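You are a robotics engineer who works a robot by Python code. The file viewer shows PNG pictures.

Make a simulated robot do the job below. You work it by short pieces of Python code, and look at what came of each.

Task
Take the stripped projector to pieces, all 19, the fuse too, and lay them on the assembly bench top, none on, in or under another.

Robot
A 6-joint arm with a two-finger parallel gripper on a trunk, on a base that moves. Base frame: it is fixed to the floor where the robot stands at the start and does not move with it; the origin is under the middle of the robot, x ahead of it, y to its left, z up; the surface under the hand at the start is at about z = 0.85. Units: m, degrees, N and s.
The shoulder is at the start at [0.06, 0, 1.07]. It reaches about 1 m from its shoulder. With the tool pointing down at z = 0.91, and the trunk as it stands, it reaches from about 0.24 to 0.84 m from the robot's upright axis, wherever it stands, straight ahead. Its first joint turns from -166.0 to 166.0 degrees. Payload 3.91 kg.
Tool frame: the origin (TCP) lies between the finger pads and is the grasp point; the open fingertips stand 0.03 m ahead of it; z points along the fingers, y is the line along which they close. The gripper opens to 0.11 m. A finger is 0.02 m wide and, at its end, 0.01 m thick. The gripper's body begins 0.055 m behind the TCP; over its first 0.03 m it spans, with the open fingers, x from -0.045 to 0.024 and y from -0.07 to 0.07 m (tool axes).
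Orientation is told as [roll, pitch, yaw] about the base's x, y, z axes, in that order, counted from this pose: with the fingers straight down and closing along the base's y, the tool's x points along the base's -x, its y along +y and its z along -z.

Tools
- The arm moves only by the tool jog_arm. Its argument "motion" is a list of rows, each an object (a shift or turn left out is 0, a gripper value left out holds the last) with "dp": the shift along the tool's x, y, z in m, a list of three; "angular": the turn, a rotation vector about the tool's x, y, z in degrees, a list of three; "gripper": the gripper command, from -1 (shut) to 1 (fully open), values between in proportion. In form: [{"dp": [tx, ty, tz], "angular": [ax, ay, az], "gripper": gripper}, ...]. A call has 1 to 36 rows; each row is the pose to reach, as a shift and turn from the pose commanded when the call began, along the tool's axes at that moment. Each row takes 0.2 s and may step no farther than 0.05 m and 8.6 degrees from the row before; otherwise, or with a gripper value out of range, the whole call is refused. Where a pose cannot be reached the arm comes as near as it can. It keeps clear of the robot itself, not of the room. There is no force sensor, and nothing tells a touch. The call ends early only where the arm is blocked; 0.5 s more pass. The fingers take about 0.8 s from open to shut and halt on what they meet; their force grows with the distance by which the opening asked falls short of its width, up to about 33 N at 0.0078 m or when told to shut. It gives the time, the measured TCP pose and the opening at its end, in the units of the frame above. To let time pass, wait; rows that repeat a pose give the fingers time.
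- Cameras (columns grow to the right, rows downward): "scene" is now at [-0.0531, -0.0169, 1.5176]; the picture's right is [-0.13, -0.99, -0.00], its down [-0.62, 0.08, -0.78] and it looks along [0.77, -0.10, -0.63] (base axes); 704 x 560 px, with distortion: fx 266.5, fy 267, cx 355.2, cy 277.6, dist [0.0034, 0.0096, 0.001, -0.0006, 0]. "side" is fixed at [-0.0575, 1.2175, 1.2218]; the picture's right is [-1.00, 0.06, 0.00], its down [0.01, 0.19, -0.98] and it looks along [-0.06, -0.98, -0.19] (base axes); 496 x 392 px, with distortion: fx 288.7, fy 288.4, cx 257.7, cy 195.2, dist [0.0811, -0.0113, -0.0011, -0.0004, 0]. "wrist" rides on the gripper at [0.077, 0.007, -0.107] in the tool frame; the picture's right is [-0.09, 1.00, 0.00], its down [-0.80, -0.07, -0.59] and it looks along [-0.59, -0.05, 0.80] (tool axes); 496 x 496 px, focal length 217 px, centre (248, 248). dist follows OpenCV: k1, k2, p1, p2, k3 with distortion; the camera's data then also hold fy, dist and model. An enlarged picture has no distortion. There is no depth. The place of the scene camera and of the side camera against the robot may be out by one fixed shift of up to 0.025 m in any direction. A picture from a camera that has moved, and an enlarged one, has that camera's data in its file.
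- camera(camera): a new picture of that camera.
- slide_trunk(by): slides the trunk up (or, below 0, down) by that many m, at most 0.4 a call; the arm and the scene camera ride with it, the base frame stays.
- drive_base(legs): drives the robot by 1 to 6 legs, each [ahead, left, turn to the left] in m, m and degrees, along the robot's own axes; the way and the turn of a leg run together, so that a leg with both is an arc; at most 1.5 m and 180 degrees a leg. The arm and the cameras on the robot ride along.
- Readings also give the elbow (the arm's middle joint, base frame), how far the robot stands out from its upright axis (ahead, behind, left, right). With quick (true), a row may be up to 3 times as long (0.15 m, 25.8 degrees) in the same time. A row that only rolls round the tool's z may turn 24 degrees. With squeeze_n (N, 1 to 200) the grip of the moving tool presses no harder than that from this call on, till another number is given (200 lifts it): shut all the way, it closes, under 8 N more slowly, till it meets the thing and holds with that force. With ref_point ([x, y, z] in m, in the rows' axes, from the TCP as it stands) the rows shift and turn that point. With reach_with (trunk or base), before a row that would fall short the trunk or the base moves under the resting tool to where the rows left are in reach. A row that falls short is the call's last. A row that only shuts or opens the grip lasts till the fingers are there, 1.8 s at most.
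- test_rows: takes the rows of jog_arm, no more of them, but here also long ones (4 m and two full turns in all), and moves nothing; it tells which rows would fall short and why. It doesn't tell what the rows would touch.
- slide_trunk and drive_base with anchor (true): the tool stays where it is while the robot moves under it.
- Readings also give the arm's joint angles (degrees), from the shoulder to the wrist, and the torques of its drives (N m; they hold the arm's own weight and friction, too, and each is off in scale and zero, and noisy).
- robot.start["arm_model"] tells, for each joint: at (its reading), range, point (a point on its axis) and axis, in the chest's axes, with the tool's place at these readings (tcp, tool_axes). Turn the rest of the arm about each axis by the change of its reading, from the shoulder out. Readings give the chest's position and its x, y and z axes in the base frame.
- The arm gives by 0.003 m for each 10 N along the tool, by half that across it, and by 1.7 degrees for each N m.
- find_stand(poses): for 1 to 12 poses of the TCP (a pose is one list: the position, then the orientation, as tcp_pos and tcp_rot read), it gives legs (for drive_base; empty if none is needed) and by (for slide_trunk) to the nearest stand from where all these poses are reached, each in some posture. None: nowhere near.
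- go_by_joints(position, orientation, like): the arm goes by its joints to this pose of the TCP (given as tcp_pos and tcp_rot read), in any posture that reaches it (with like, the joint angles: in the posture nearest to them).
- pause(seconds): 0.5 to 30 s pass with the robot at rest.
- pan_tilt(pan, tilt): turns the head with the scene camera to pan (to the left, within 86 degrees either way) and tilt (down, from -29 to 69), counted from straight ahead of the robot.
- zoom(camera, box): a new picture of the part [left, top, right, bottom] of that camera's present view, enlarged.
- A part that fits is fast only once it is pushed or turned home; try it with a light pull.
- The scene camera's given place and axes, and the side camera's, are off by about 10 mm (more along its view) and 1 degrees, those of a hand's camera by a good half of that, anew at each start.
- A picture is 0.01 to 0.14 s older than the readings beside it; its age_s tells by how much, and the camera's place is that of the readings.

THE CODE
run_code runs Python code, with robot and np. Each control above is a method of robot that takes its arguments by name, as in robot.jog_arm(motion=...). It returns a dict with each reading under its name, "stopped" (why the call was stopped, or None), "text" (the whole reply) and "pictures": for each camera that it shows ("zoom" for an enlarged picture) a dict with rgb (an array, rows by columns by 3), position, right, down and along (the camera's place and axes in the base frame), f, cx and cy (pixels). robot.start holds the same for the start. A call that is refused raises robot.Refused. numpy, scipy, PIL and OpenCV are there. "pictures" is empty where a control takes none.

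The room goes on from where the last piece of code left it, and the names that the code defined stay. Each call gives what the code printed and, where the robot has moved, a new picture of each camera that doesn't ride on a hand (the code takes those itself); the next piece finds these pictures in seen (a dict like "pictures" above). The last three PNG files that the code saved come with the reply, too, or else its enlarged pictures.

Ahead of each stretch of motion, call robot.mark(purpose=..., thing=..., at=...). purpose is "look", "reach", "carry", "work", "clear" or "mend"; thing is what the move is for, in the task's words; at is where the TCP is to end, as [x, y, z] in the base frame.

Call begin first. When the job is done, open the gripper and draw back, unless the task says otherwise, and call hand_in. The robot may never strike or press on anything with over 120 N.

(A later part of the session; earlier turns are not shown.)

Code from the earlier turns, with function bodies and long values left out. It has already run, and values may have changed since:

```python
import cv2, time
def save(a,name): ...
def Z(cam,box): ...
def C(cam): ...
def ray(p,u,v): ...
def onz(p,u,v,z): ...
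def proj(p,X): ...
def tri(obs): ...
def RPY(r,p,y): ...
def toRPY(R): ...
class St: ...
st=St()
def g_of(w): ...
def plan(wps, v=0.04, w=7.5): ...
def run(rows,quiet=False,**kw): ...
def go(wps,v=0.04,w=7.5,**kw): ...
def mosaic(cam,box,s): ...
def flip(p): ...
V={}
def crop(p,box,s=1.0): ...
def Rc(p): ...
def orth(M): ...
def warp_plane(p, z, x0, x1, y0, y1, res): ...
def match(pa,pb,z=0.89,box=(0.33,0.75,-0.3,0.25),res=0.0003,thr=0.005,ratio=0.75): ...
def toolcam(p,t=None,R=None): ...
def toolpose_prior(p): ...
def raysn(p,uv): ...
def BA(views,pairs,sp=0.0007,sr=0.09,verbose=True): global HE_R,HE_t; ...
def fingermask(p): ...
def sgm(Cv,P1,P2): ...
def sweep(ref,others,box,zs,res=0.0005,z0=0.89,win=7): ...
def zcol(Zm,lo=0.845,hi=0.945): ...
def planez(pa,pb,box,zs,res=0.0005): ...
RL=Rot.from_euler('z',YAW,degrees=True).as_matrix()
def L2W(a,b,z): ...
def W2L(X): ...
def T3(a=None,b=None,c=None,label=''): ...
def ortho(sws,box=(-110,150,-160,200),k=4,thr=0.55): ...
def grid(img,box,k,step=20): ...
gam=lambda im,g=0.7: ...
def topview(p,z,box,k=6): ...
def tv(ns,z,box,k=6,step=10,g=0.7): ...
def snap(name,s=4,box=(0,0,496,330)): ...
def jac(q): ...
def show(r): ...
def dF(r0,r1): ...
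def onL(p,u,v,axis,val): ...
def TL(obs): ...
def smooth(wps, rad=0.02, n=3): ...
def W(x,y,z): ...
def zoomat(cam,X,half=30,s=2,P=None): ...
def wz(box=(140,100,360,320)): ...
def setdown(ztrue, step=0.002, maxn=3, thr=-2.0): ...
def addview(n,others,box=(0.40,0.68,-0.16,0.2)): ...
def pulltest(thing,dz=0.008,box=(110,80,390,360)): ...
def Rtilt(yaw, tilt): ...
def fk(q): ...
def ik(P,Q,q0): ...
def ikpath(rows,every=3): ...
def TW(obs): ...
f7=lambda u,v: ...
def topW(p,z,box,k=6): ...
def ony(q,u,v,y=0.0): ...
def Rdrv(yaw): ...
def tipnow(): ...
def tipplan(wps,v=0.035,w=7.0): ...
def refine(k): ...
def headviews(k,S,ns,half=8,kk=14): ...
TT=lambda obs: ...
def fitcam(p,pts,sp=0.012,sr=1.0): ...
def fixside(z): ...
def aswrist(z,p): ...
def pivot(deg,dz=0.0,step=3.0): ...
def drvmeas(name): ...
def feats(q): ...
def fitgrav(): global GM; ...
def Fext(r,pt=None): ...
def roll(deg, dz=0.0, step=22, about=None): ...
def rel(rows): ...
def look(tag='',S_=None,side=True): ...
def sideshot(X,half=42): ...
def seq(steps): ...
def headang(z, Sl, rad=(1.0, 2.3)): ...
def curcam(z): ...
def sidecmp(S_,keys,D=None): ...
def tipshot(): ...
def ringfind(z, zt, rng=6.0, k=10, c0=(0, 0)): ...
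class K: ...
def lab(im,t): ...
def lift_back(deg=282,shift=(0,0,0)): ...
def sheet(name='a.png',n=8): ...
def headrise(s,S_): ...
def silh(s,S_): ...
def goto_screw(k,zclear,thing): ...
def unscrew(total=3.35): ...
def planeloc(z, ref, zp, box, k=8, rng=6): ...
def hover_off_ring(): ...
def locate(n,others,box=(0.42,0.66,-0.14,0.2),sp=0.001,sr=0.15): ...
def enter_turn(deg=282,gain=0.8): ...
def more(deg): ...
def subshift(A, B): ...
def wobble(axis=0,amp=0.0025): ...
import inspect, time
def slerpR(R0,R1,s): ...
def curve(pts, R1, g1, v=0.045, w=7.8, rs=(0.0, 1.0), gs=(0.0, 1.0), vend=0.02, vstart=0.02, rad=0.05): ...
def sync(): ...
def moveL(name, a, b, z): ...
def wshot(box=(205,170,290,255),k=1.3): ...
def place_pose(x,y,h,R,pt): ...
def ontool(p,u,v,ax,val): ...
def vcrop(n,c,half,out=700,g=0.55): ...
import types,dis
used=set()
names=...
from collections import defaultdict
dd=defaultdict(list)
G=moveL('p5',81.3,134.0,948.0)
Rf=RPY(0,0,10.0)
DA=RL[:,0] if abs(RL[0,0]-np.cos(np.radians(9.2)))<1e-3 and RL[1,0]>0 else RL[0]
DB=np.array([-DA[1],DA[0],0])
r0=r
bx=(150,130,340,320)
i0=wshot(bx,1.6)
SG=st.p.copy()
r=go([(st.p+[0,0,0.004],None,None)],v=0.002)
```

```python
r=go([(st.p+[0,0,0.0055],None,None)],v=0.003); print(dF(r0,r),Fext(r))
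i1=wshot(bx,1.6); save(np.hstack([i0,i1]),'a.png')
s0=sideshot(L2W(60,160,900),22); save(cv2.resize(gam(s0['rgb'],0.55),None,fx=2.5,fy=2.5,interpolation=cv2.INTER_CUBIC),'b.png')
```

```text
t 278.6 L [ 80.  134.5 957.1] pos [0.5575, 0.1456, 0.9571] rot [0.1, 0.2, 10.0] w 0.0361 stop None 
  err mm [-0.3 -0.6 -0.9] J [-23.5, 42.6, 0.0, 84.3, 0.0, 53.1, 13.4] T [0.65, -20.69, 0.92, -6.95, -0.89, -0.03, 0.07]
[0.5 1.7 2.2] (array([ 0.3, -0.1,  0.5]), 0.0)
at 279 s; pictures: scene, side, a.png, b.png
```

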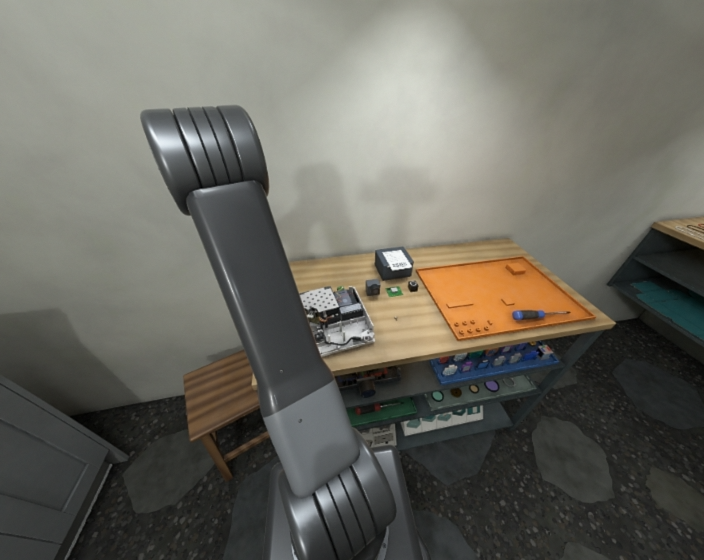

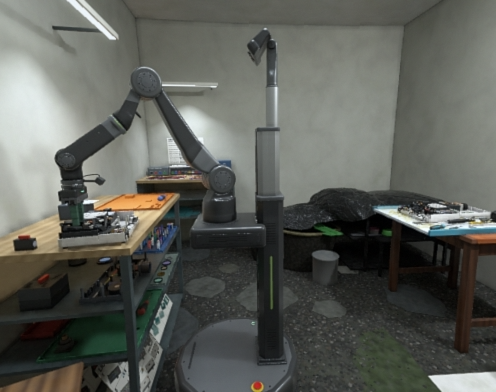

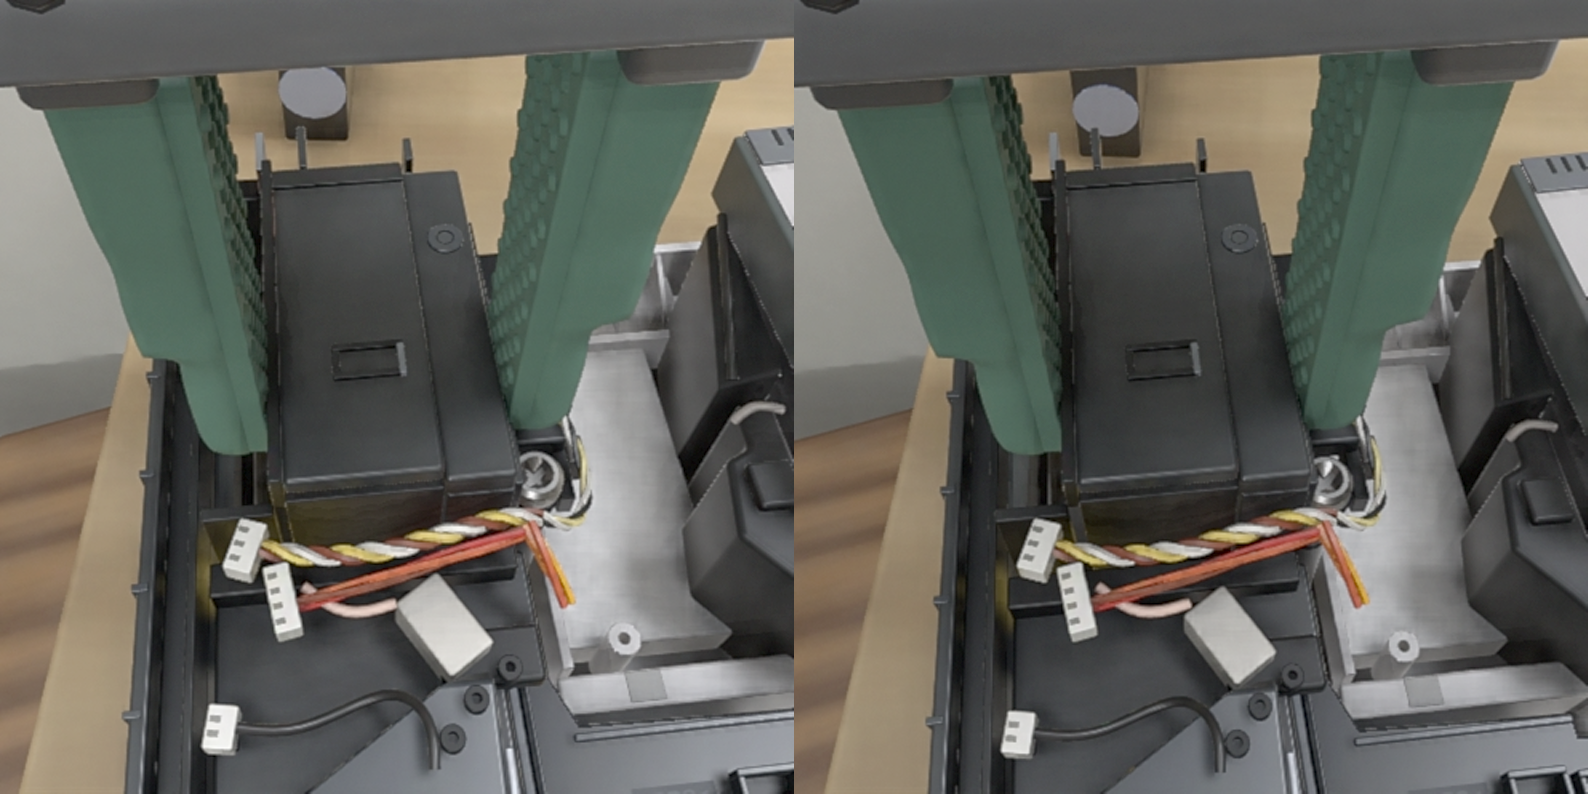

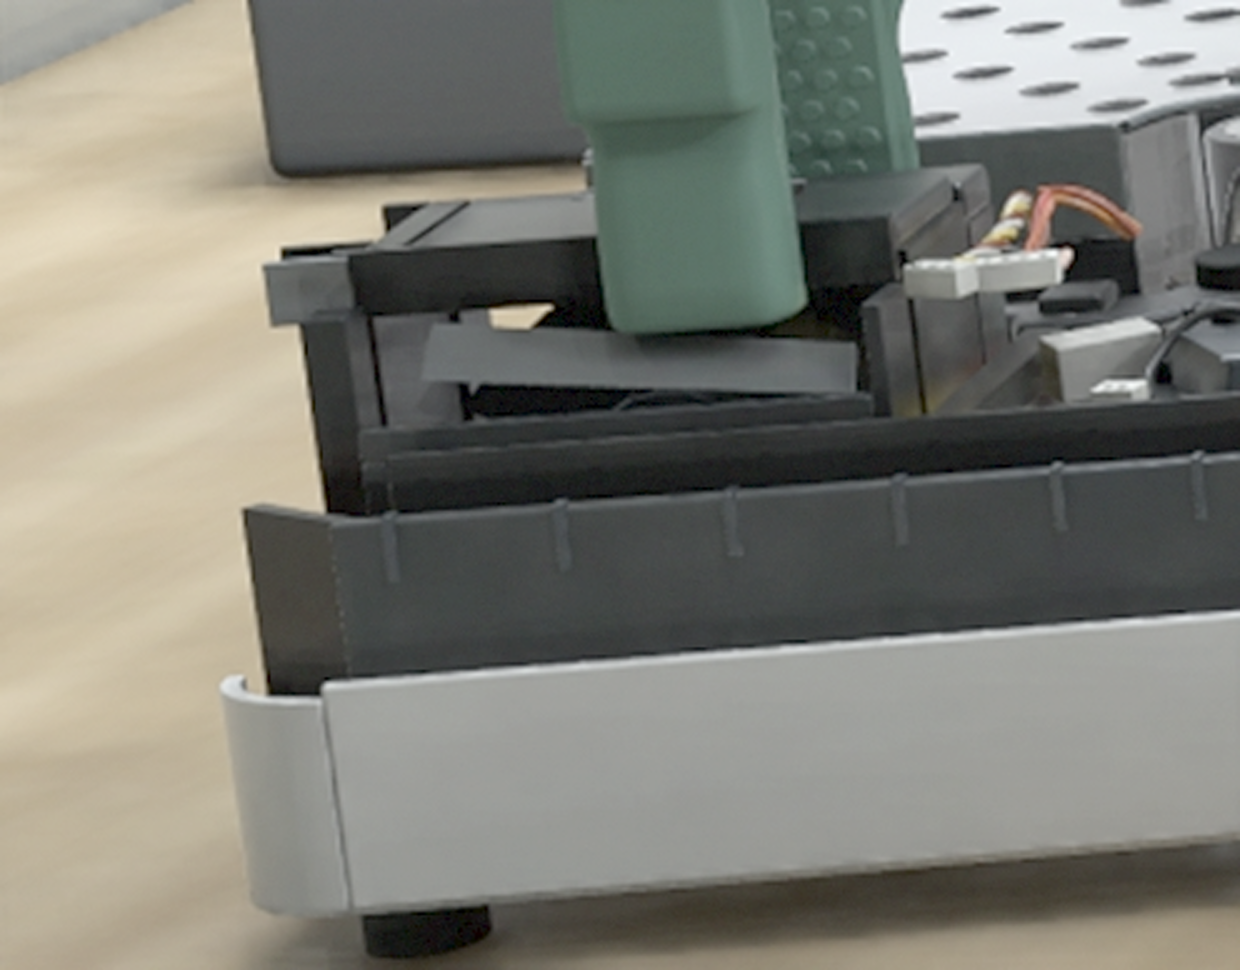

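```python
snap('p7'); locate('p7',['p6','p5','p1','w3','t1','t4'],box=(0.42,0.535,-0.14,0.2))
robot.mark(purpose='work',thing='exhaust fan',at=[float(x) for x in SG+DA*0.003])
r=go([(st.p+DA*0.0030+[0,0,0.0005],None,None)],v=0.002); print(dF(r0,r),Fext(r))
snap('p8'); locate('p8',['p7','p6','p5','p1','w3','t1','t4'],box=(0.42,0.535,-0.14,0.2))
i2=wshot(bx,1.6); save(np.hstack([i1,i2]),'a.png')
```

```text
p7 [230, 149, 12, 72, 27, 31] shift [ 2.1 -2.1  1. ] [ 0.11  0.01 -0.73] tool L [ 81.  132.2 958.2] [0.12 0.08 9.33] cmd L [ 80.5 135.1 958. ]
t 279.3 L [ 82.  133.6 958.5] pos [0.5596, 0.145, 0.9585] rot [0.1, 0.2, 10.0] w 0.0361 stop None 
  err mm [-1.2 -1.7  0. ] J [-23.5, 42.9, 0.0, 83.7, 0.0, 53.5, 13.4] T [0.27, -21.54, 0.4, -5.91, -0.96, 0.01, 0.12]
[-0.2  1.3  2.6] (array([-0.1, -0.3,  0.6]), 0.05)
p8 [174, 242, 208, 14, 65, 28, 32] shift [ 2.4 -1.1  0.1] [ 0.15 -0.01 -0.78] tool L [ 84.8 132.9 958.4] [0.19 0.07 9.28] cmd L [ 83.5 135.1 958.5]
at 279 s; pictures: scene, side, a.png
```

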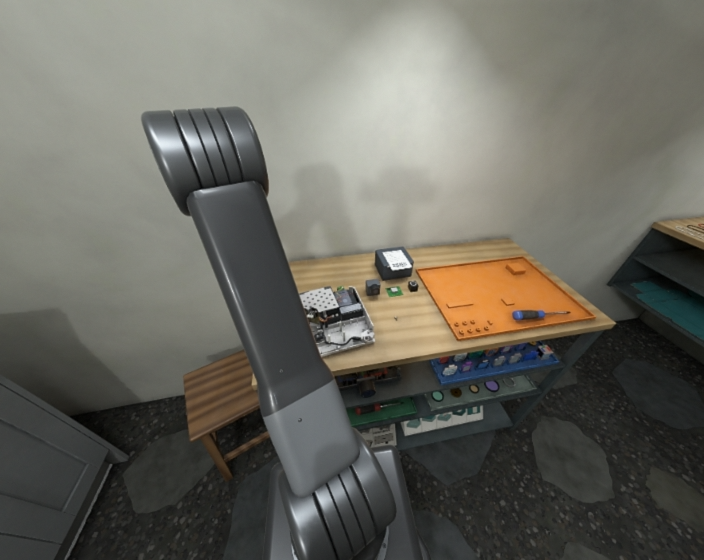

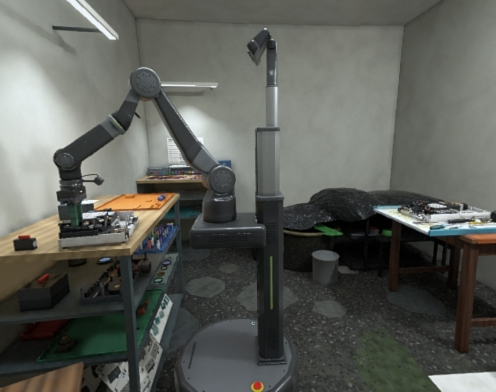

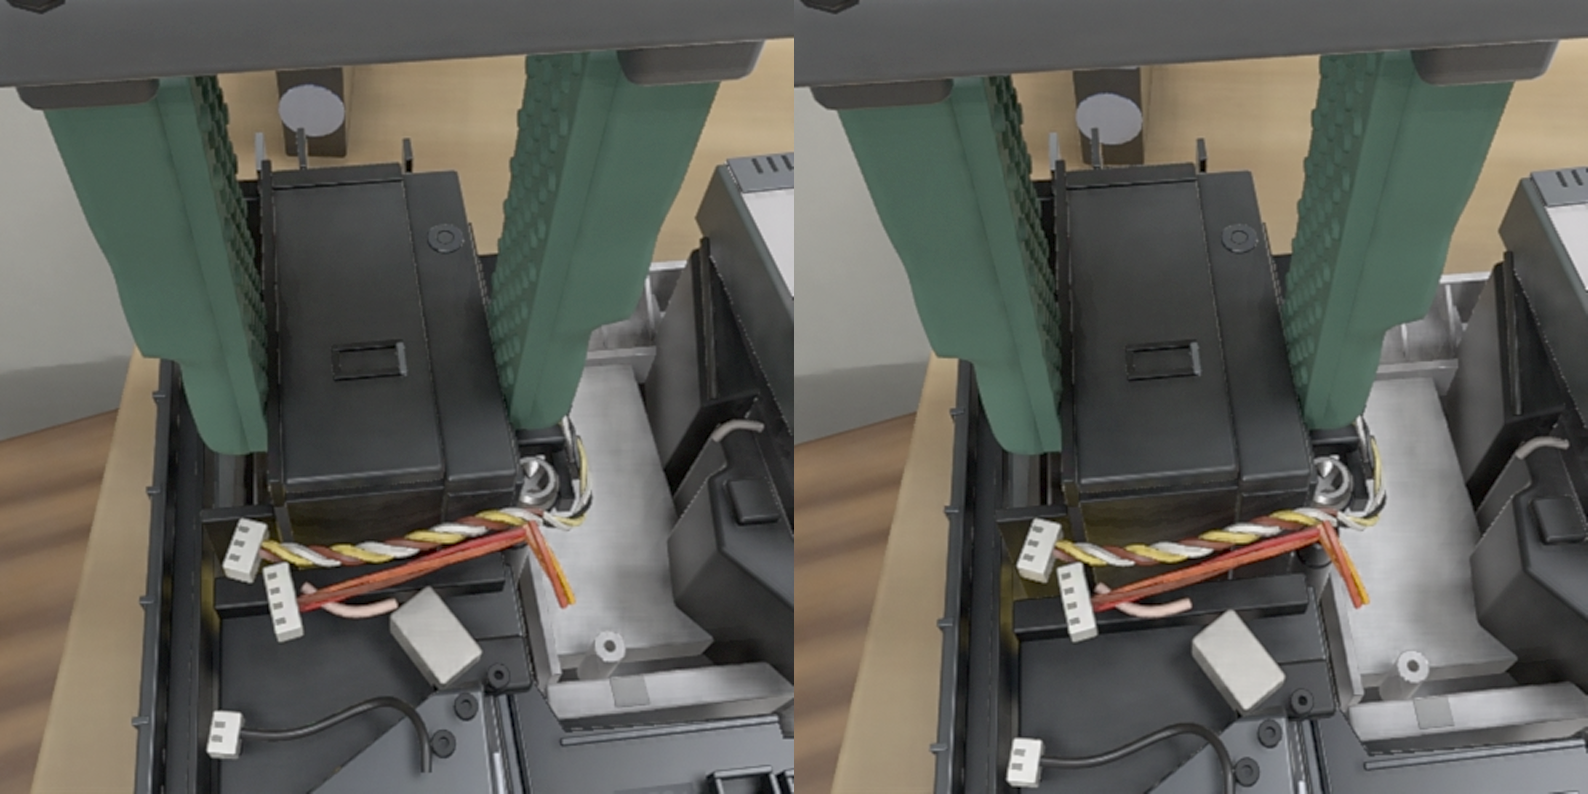

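```python
r1=st.last
r=go([(st.p-DA*0.0008+[0,0,-0.0065],None,None)],v=0.003); print(dF(r1,r),Fext(r))
snap('p9'); locate('p9',['p7','p6','p5','p1','w3','t1','t4'],box=(0.42,0.535,-0.14,0.2))
i3=wshot(bx,1.6); save(np.hstack([i0,i3]),'a.png')
save(np.hstack([gam(crop(V[n],[1030,440,1230,640],3)['rgb']) for n in ['p8','p9']]),'b.png')
```

```text
t 280.2 L [ 81.1 134.  951.1] pos [0.5586, 0.1452, 0.9511] rot [-0.1, 0.2, 10.0] w 0.0361 stop None 
  err mm [-1.4 -1.4 -0.9] J [-23.4, 43.5, 0.0, 84.0, 0.1, 52.7, 13.3] T [1.14, -21.12, 0.82, -7.13, -0.98, -0.23, 0.07]
[ 1.6  0.2 -0.4] (array([ 1.5, -0.4,  0.2]), 0.0)
p9 [285, 39, 266, 17, 71, 26, 48] shift [ 2.3 -1.8  0.1] [-0.05  0.04 -0.82] tool L [ 83.3 132.7 951.3] [-0.09  0.22  9.26] cmd L [ 82.7 135.1 952. ]
at 280 s; pictures: scene, side, a.png, b.png
```

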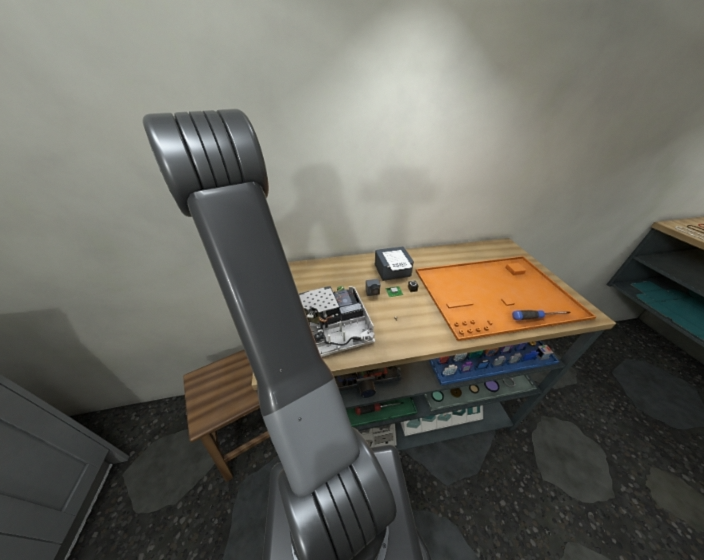

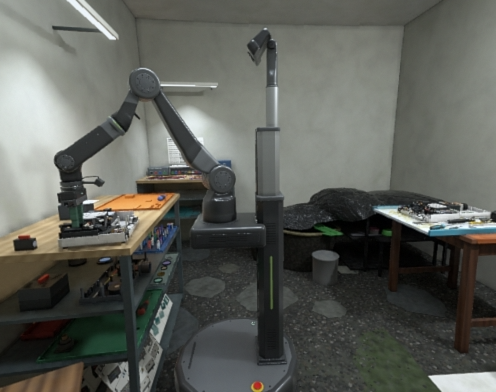

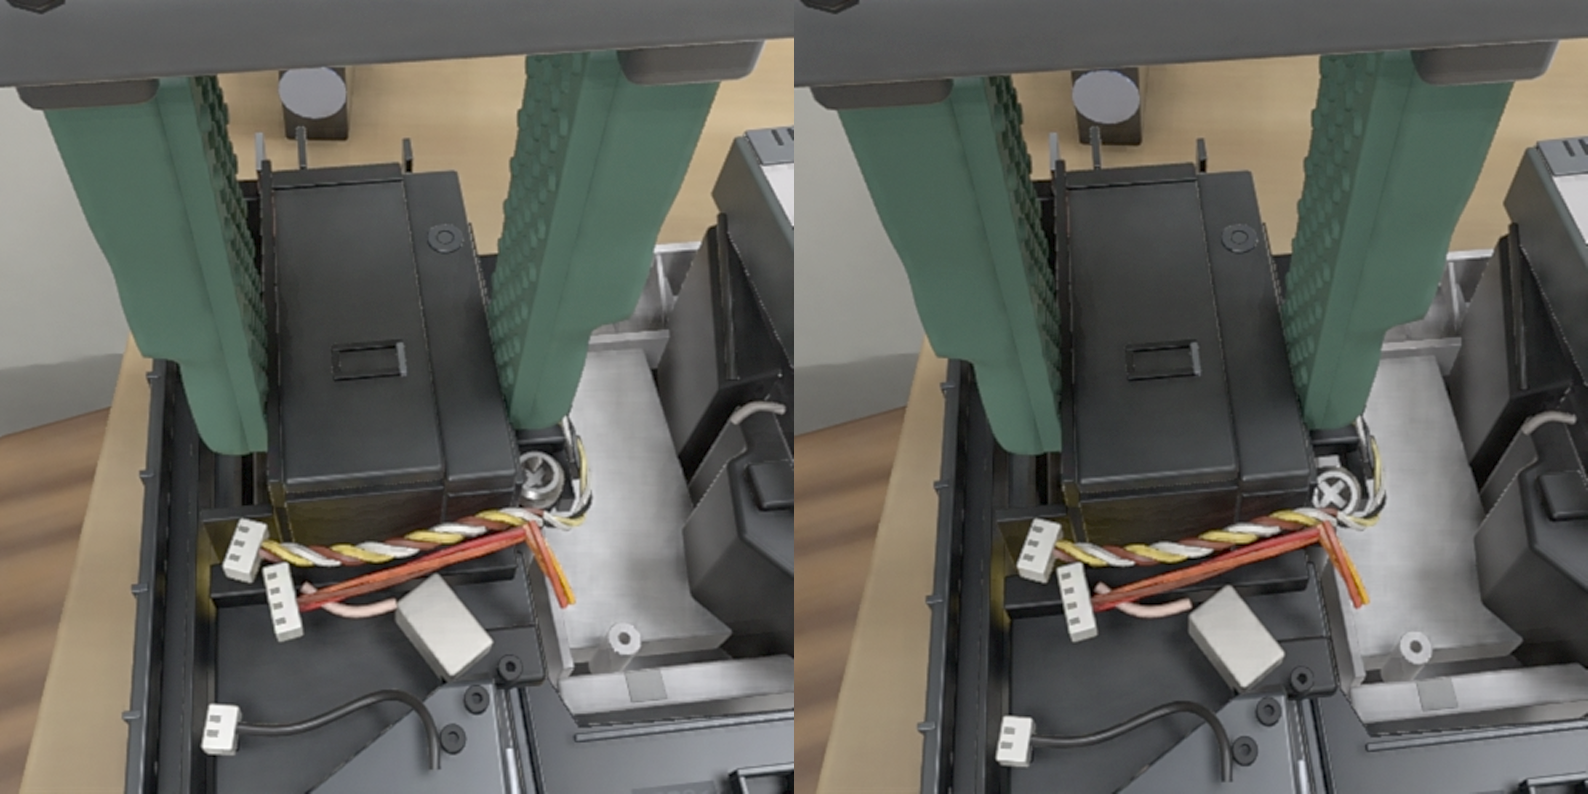

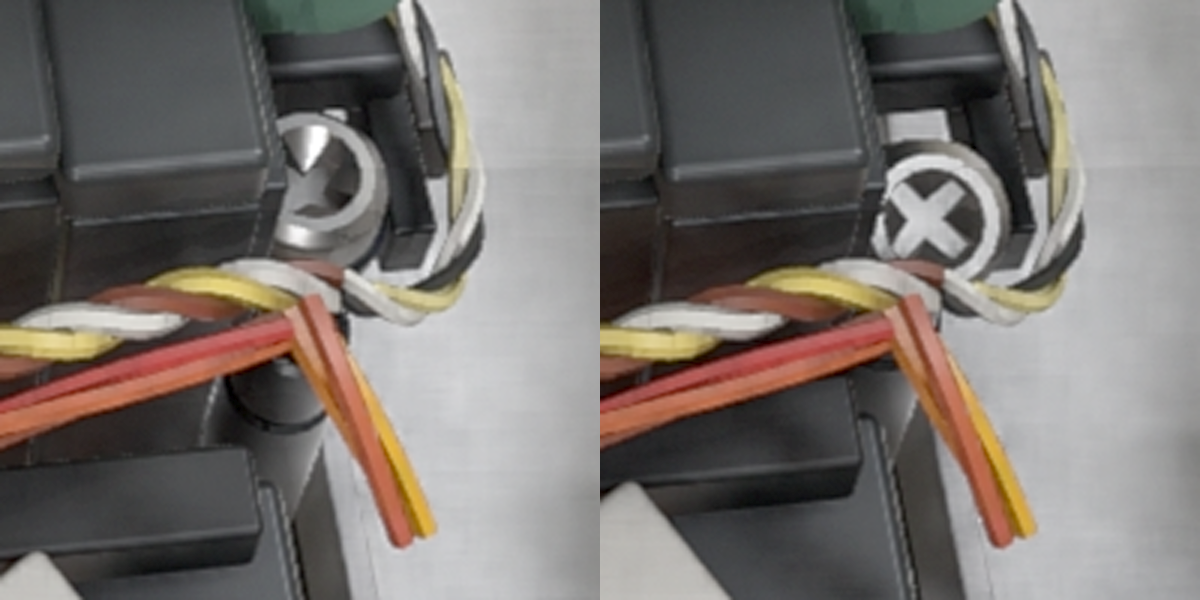

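```python
r1=st.last
r=go([(st.p+DA*0.0012+DB*0.0012,None,None)],v=0.001); print(dF(r1,r),Fext(r))
snap('p10'); locate('p10',['p9','p7','p6','p5','p1','t1','t4'],box=(0.42,0.535,-0.14,0.2))
save(np.hstack([gam(crop(V[n],[1030,440,1230,640],3)['rgb']) for n in ['p8','p9','p10']]),'b.png')
```

```text
t 280.8 L [ 82.9 134.  951.2] pos [0.5604, 0.1455, 0.9512] rot [0.1, 0.5, 10.2] w 0.0361 stop None 
  err mm [-0.6 -2.4 -0.8] J [-23.4, 43.7, 0.0, 83.5, 0.2, 53.3, 13.2] T [0.27, -22.1, 0.34, -7.92, -1.16, -0.8, 0.1]
[2.2 1.1 0.6] (array([3.8, 1. , 0.7]), 0.03)
p10 [17, 246, 171, 223, 16, 33, 37] shift [ 2.6 -1.1 -0.2] [-0.09  0.01 -0.85] tool L [ 84.6 132.8 951.2] [-0.02  0.53  9.25] cmd L [ 83.9 136.3 952. ]
at 281 s; pictures: scene, side, b.png
```

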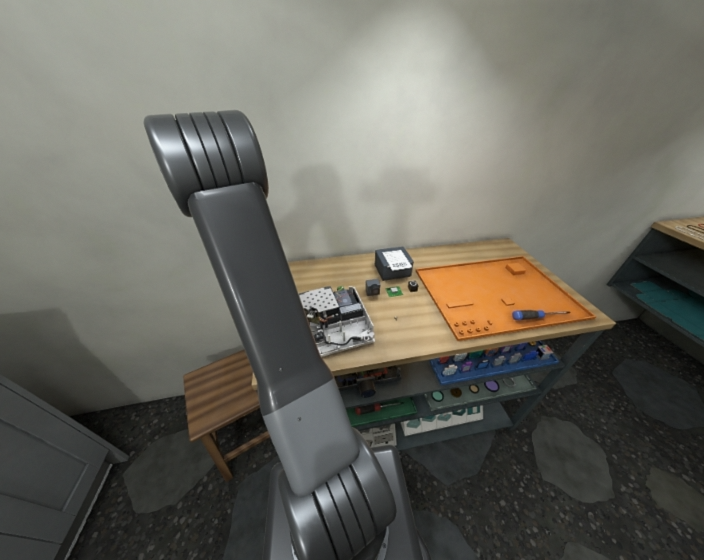

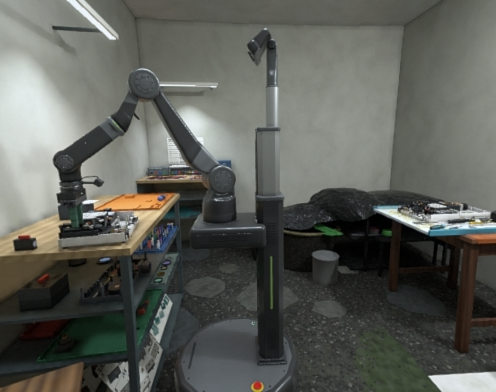

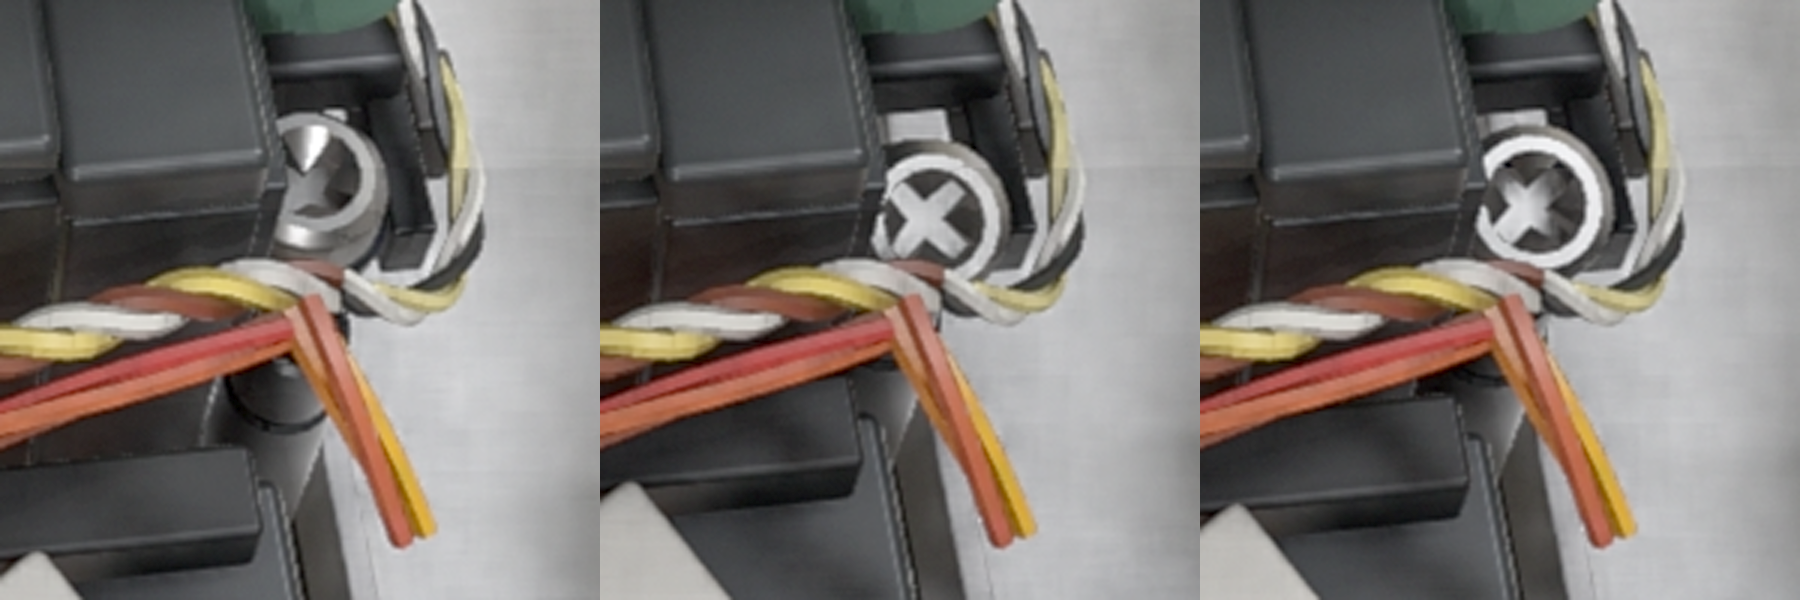

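```python
r1=st.last
r=go([(st.p+[0,0,-0.002],None,None)],v=0.001); print(dF(r1,r),Fext(r))
snap('p11'); locate('p11',['p8','p7','p6','p5','p1','t1','t4'],box=(0.42,0.535,-0.14,0.2))
save(np.hstack([gam(crop(V[n],[1030,440,1230,640],3)['rgb']) for n in ['p8','p10','p11']]),'b.png')
```

```text
t 281.5 L [ 81.8 135.2 949.5] pos [0.5591, 0.1465, 0.9495] rot [-0.1, 0.2, 10.1] w 0.0361 stop None 
  err mm [-1.9 -1.4 -0.5] J [-23.5, 43.7, 0.0, 83.9, 0.0, 52.6, 13.5] T [0.18, -21.04, 0.58, -7.77, -0.86, -0.79, 0.1]
[-0.3  0.9 -1.8] (array([ 3.4,  1.8, -1.1]), 0.03)
p11 [225, 282, 252, 15, 24, 43] shift [ 2.4 -1.5  1. ] [ 0.09 -0.02 -0.81] tool L [ 83.5 133.  950.2] [0.02 0.13 9.31] cmd L [ 83.9 136.3 950. ]
at 282 s; pictures: scene, side, b.png
```

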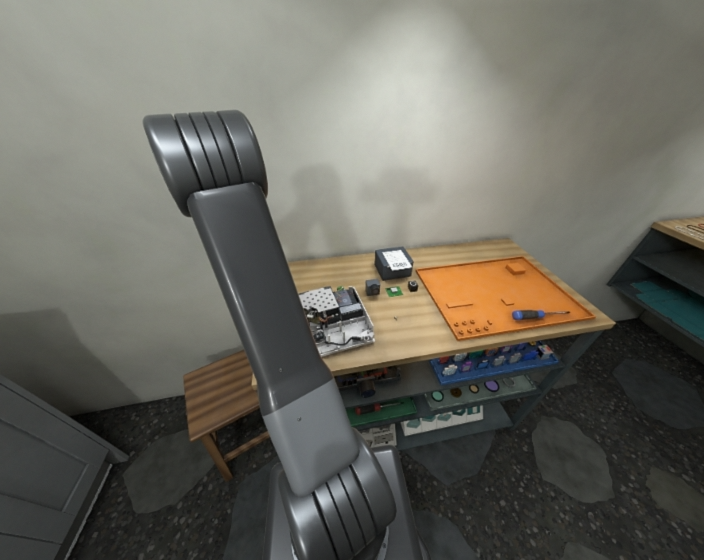

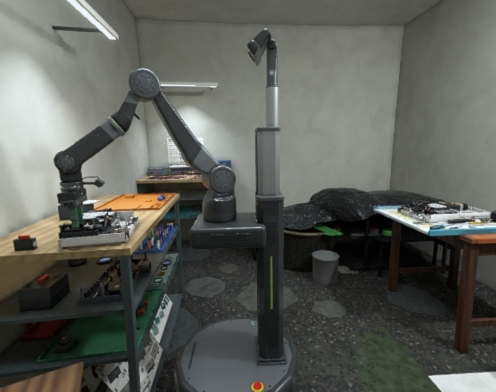

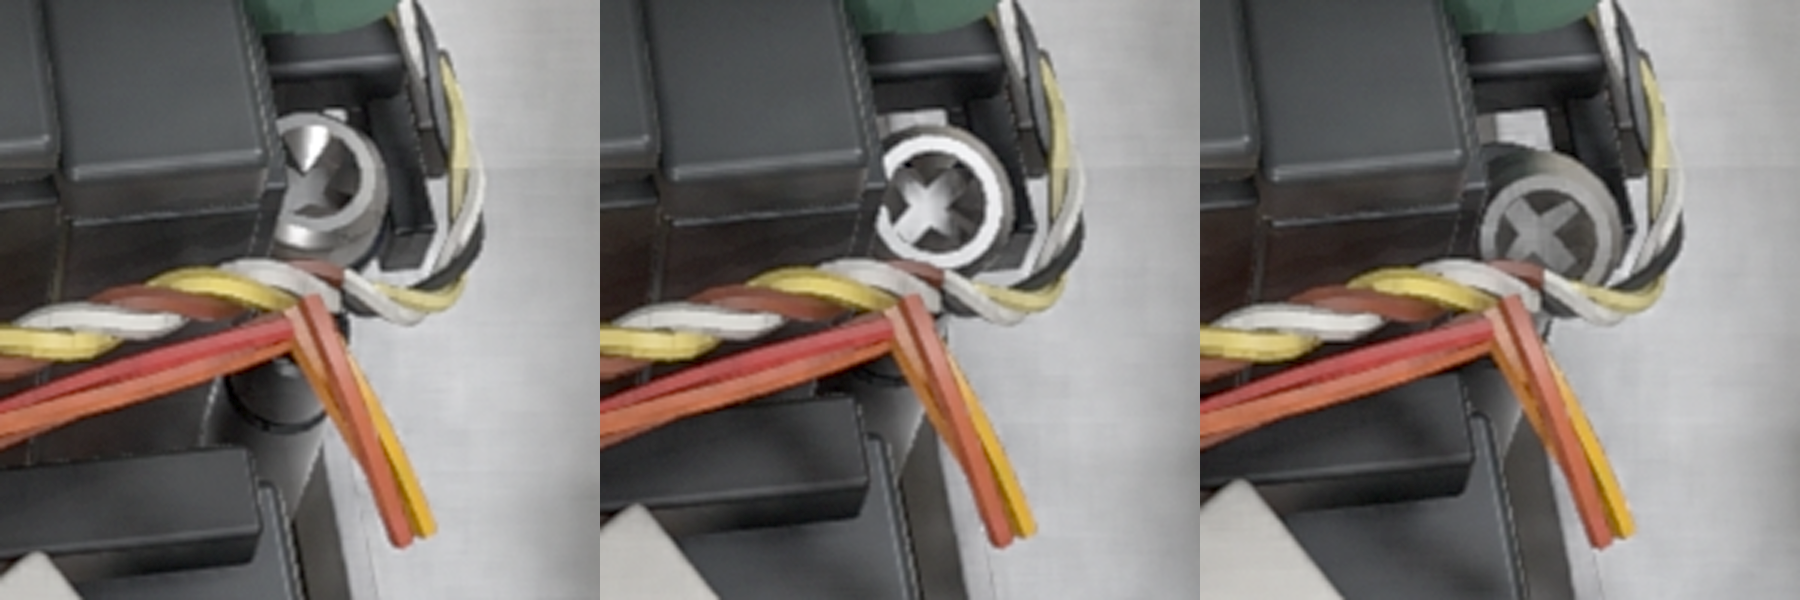

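```python
r1=st.last
robot.mark(purpose='mend',thing='exhaust fan screws',at=[float(x) for x in SG-DA*0.002-DB*0.002])
r=go([(st.p-DA*0.0012-DB*0.0008+[0,0,0.0085],None,None)],v=0.002); print(dF(r1,r),Fext(r))
snap('p12'); locate('p12',['p9','p11','p6','p5','p1','t1','t4'],box=(0.42,0.535,-0.14,0.2))
save(np.hstack([gam(crop(V[n],[1030,440,1230,640],3)['rgb']) for n in ['p8','p11','p12']]),'b.png')
```

```text
t 282.8 L [ 82.1 134.5 958.5] pos [0.5595, 0.1459, 0.9585] rot [0.0, 0.1, 10.1] w 0.0361 stop None 
  err mm [-0.4 -1.1  0. ] J [-23.5, 42.8, 0.0, 83.8, 0.0, 53.4, 13.4] T [0.68, -21.34, 0.55, -6.26, -0.88, -0.07, 0.12]
[-3.1 -2.   1.1] (array([ 0.3, -0.2,  0.1]), 0.05)
p12 [213, 227, 201, 197, 20, 29, 39] shift [ 2.6 -1.8 -0.3] [-0.01 -0.09 -0.81] tool L [ 84.  133.  958.1] [-0.06 -0.07  9.27] cmd L [ 82.7 135.5 958.5]
at 283 s; pictures: scene, side, b.png
```

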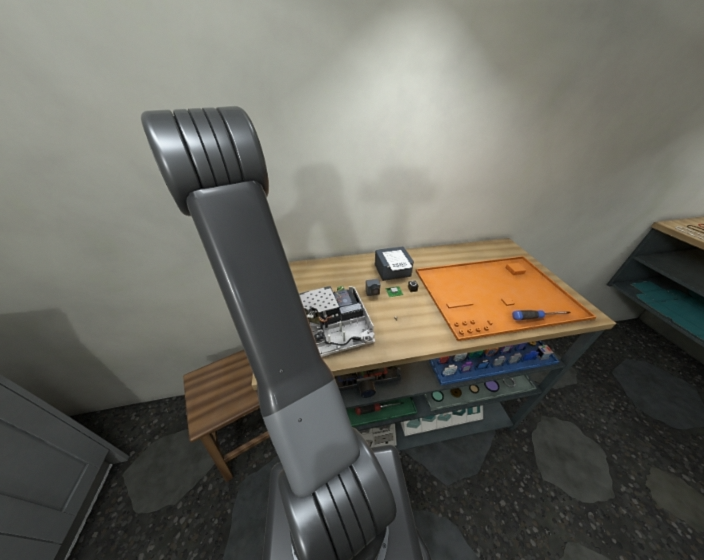

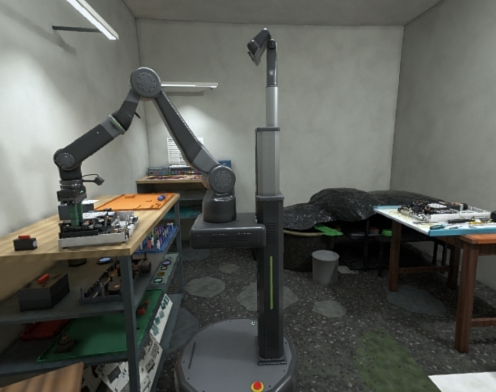

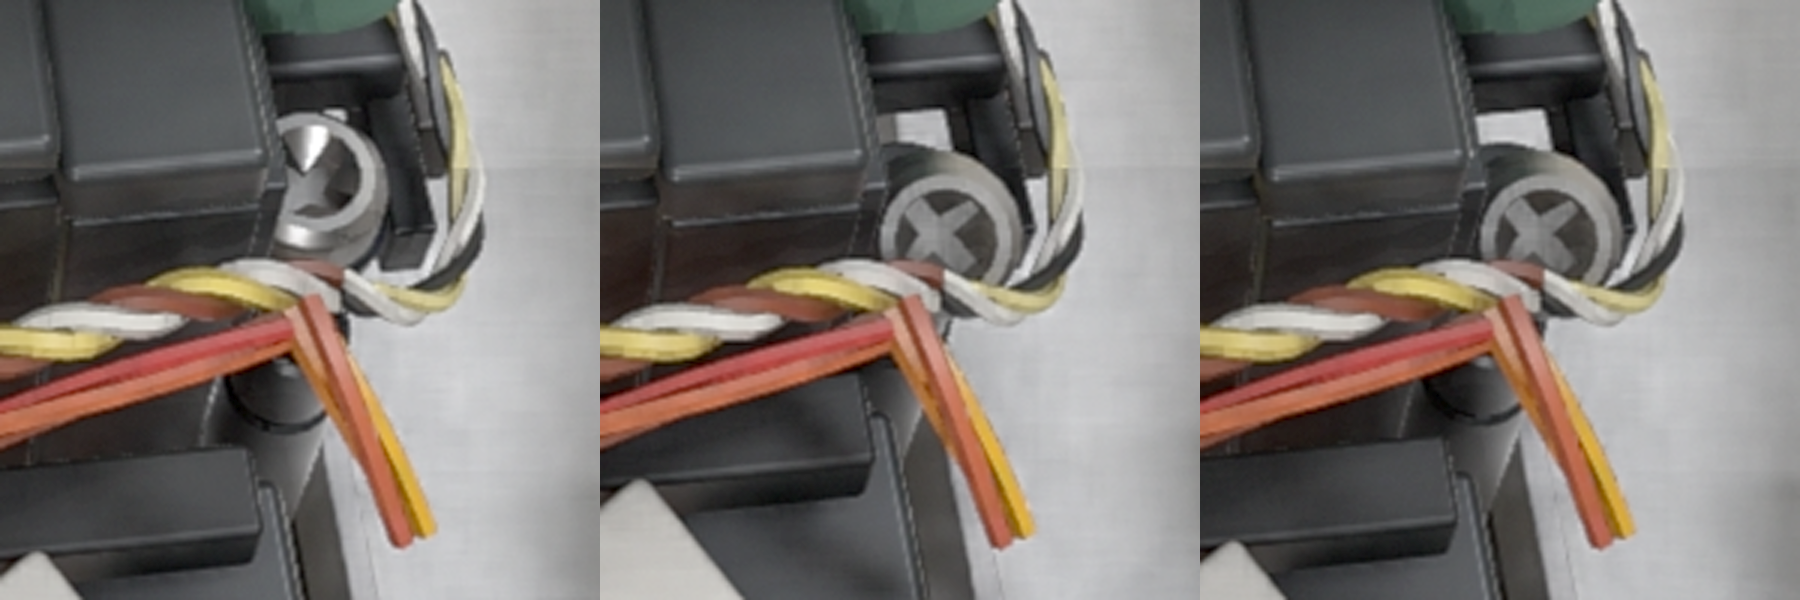

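```python
r1=st.last
r=go([(st.p-DA*0.0046-DB*0.0035,None,None)],v=0.002); print(dF(r1,r),Fext(r))
snap('p13'); locate('p13',['p9','p11','p12','p6','p5','p1','t1','t4'],box=(0.42,0.535,-0.14,0.2))
save(np.hstack([gam(crop(V[n],[1030,440,1230,640],3)['rgb']) for n in ['p8','p12','p13']]),'b.png')
```

```text
t 283.7 L [ 76.1 131.3 959.2] pos [0.5541, 0.1418, 0.9592] rot [0.3, -0.1, 10.1] w 0.0361 stop None 
  err mm [-1.9 -1.   0.7] J [-23.2, 42.2, 0.0, 84.9, 0.4, 52.7, 12.9] T [2.27, -21.1, 0.83, -5.74, -1.21, 0.09, 0.08]
[ 0.2 -2.7 -0.5] (array([ 0.5, -2.9,  0. ]), 0.0)
p13 [284, 275, 242, 277, 219, 20, 27, 36] shift [ 3.7 -0.9 -0.2] [-0.06 -0.01 -0.71] tool L [ 78.9 130.7 958.3] [ 0.28 -0.09  9.29] cmd L [ 78.1 132.  958.5]
at 284 s; pictures: scene, side, b.png
```

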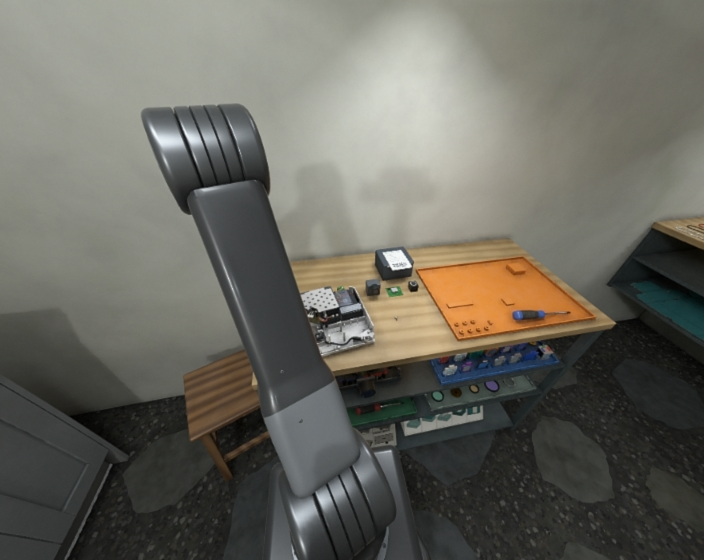

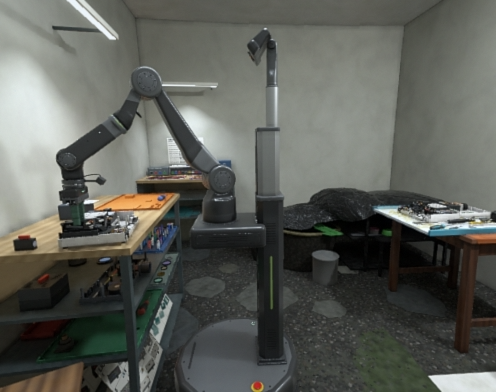

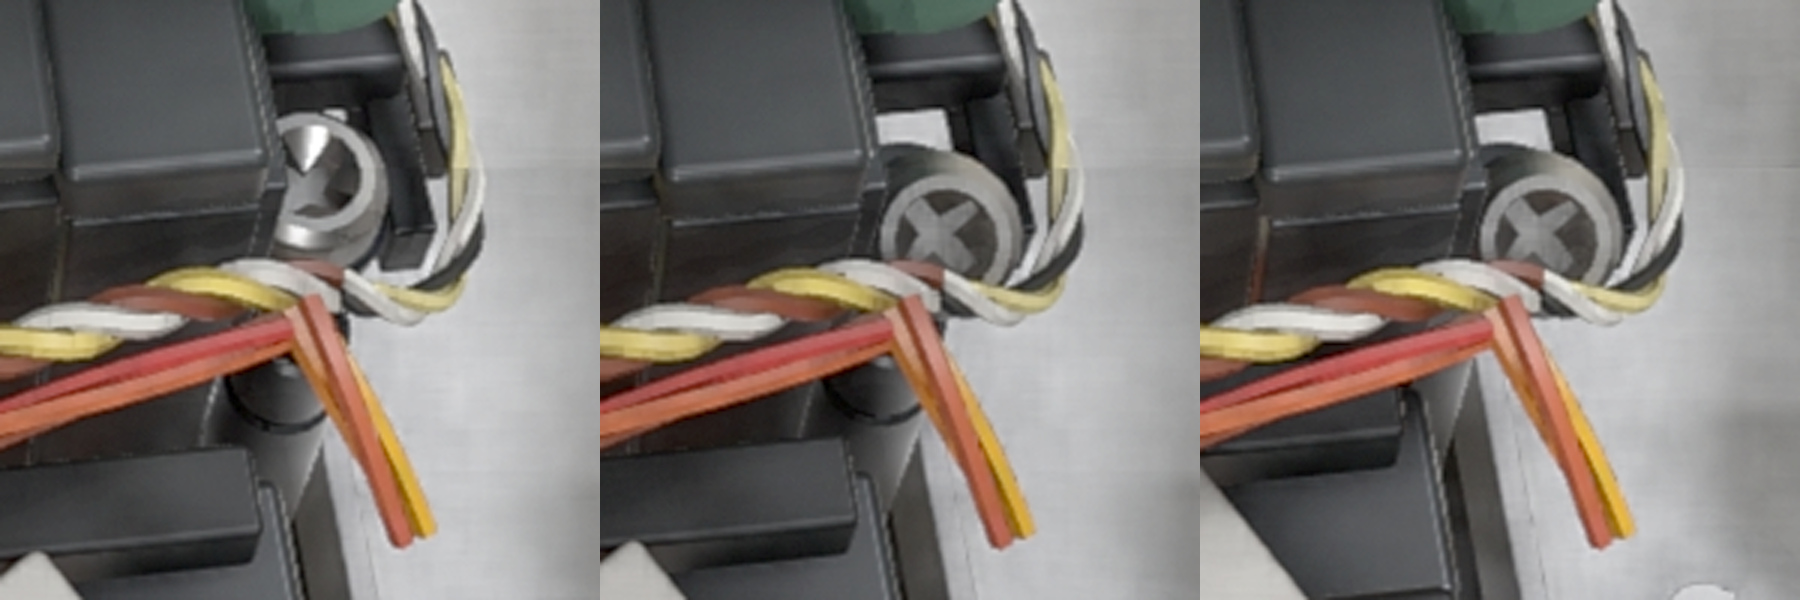

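```python
r1=st.last
q1=st.p+DA*0.0013+DB*0.0008
r=go([(q1+[0,0,-0.001],None,None),(q1+[0,0,-0.008],None,None)],v=0.0025); print(dF(r1,r),Fext(r))
snap('p14'); locate('p14',['p8','p12','p13','p6','p5','p1','t1','t4'],box=(0.42,0.535,-0.14,0.2))
save(np.hstack([gam(crop(V[n],[1030,440,1230,640],3)['rgb']) for n in ['p8','p13','p14']]),'b.png')
```

```text
t 284.7 L [ 77.7 132.9 952.9] pos [0.5555, 0.1436, 0.9529] rot [0.0, 0.2, 10.1] w 0.0361 stop None 
  err mm [-1.6 -0.2  2.4] J [-23.3, 43.1, 0.0, 84.5, 0.1, 52.5, 13.2] T [1.71, -17.58, 0.65, -5.11, -1.02, -0.38, 0.04]
[ 2.2  0.8 -7. ] (array([ 2.8, -1.9, -7.1]), -0.03)
p14 [227, 218, 279, 257, 240, 21, 31, 47] shift [ 3.1 -1.6  0. ] [ 0.09  0.02 -0.8 ] tool L [ 80.6 130.9 953.4] [0.1  0.1  9.26] cmd L [ 79.4 132.8 950.5]
at 285 s; pictures: scene, side, b.png
```

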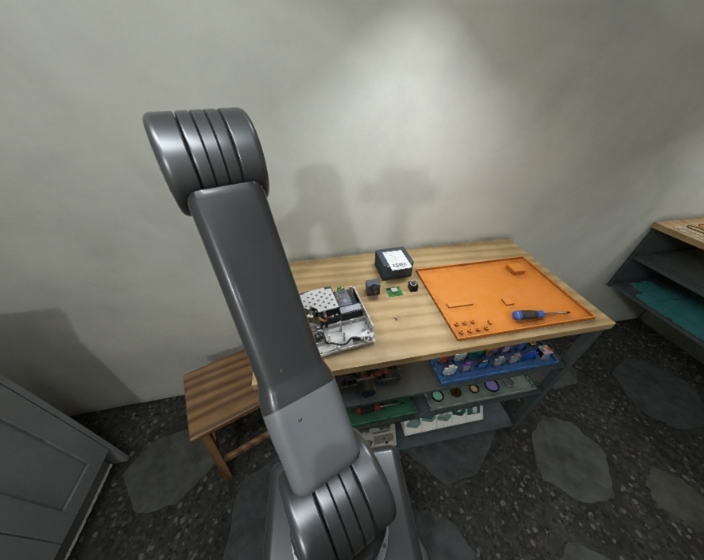

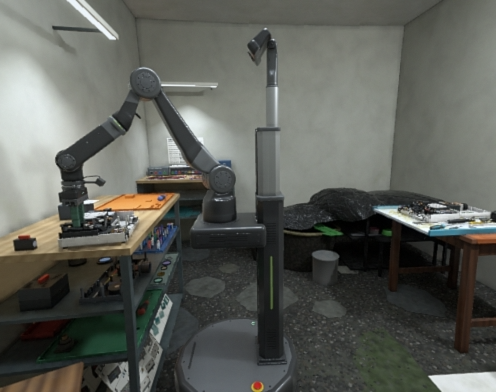

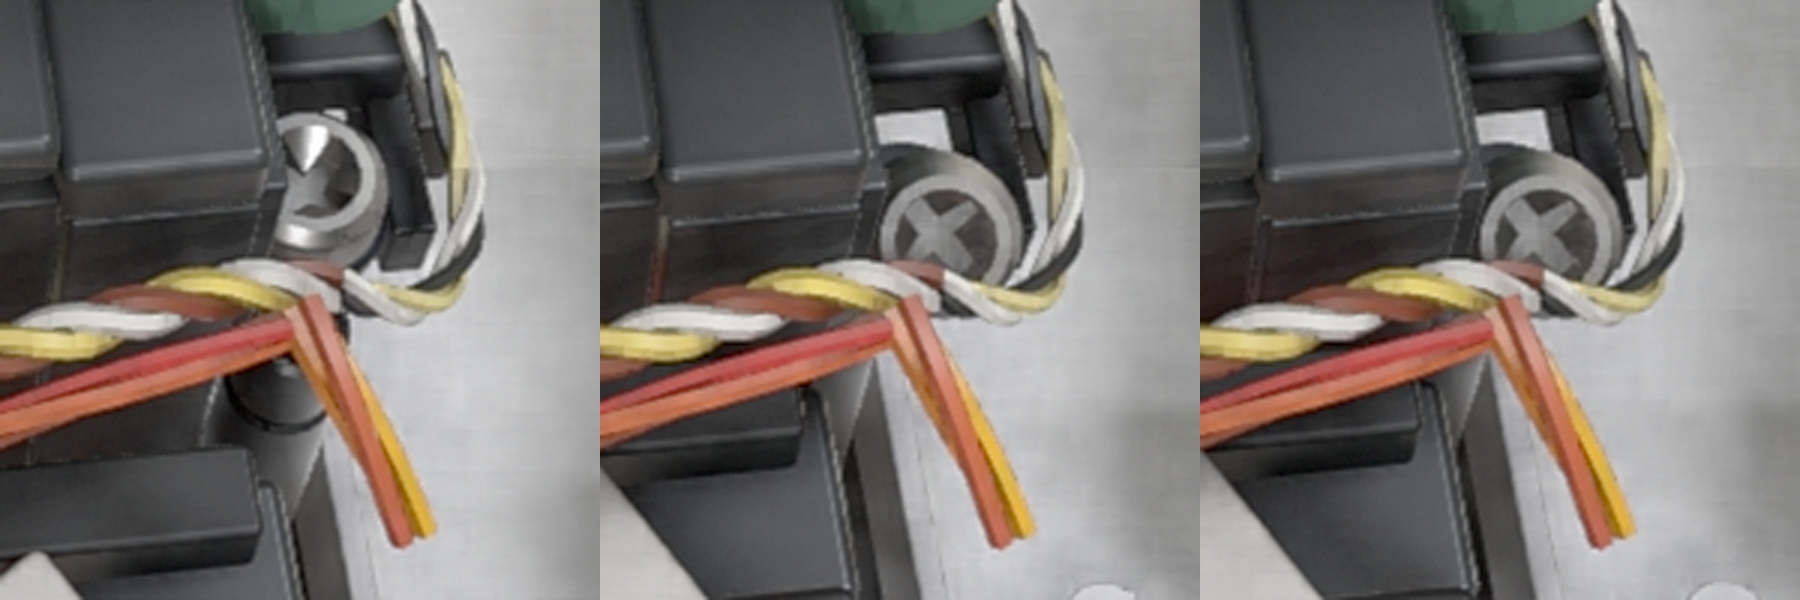

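```python
r1=st.last
q1=st.p+DB*0.0019+DA*0.0002
r=go([(st.p+[0,0,0.002],None,None),(q1+[0,0,0.002],None,None),(q1+[0,0,0.0005],None,None)],v=0.002); print(dF(r1,r),Fext(r))
snap('p15'); locate('p15',['p8','p12','p13','p6','p5','p1','t1','t4'],box=(0.42,0.535,-0.14,0.2))
save(np.hstack([gam(crop(V[n],[1030,440,1230,640],3)['rgb']) for n in ['p8','p14','p15']]),'b.png')
```

```text
t 285.7 L [ 79.2 134.4 953.1] pos [0.5567, 0.1453, 0.9531] rot [0.1, -0.2, 10.1] w 0.0361 stop None 
  err mm [-0.3 -0.4  2.1] J [-23.4, 43.1, 0.0, 84.8, 0.1, 52.0, 13.3] T [1.46, -21.97, 0.44, -5.05, -0.96, 0.29, 0.04]
[-4.1  0.1  8.3] (array([-1.1, -1.8,  0.9]), -0.03)
p15 [267, 250, 310, 242, 281, 13, 18, 39] shift [ 2.9 -1.6 -0.4] [ 0.02  0.08 -0.8 ] tool L [ 81.  132.  951.6] [ 0.13 -0.1   9.3 ] cmd L [ 79.6 134.7 951. ]
at 286 s; pictures: scene, side, b.png
```

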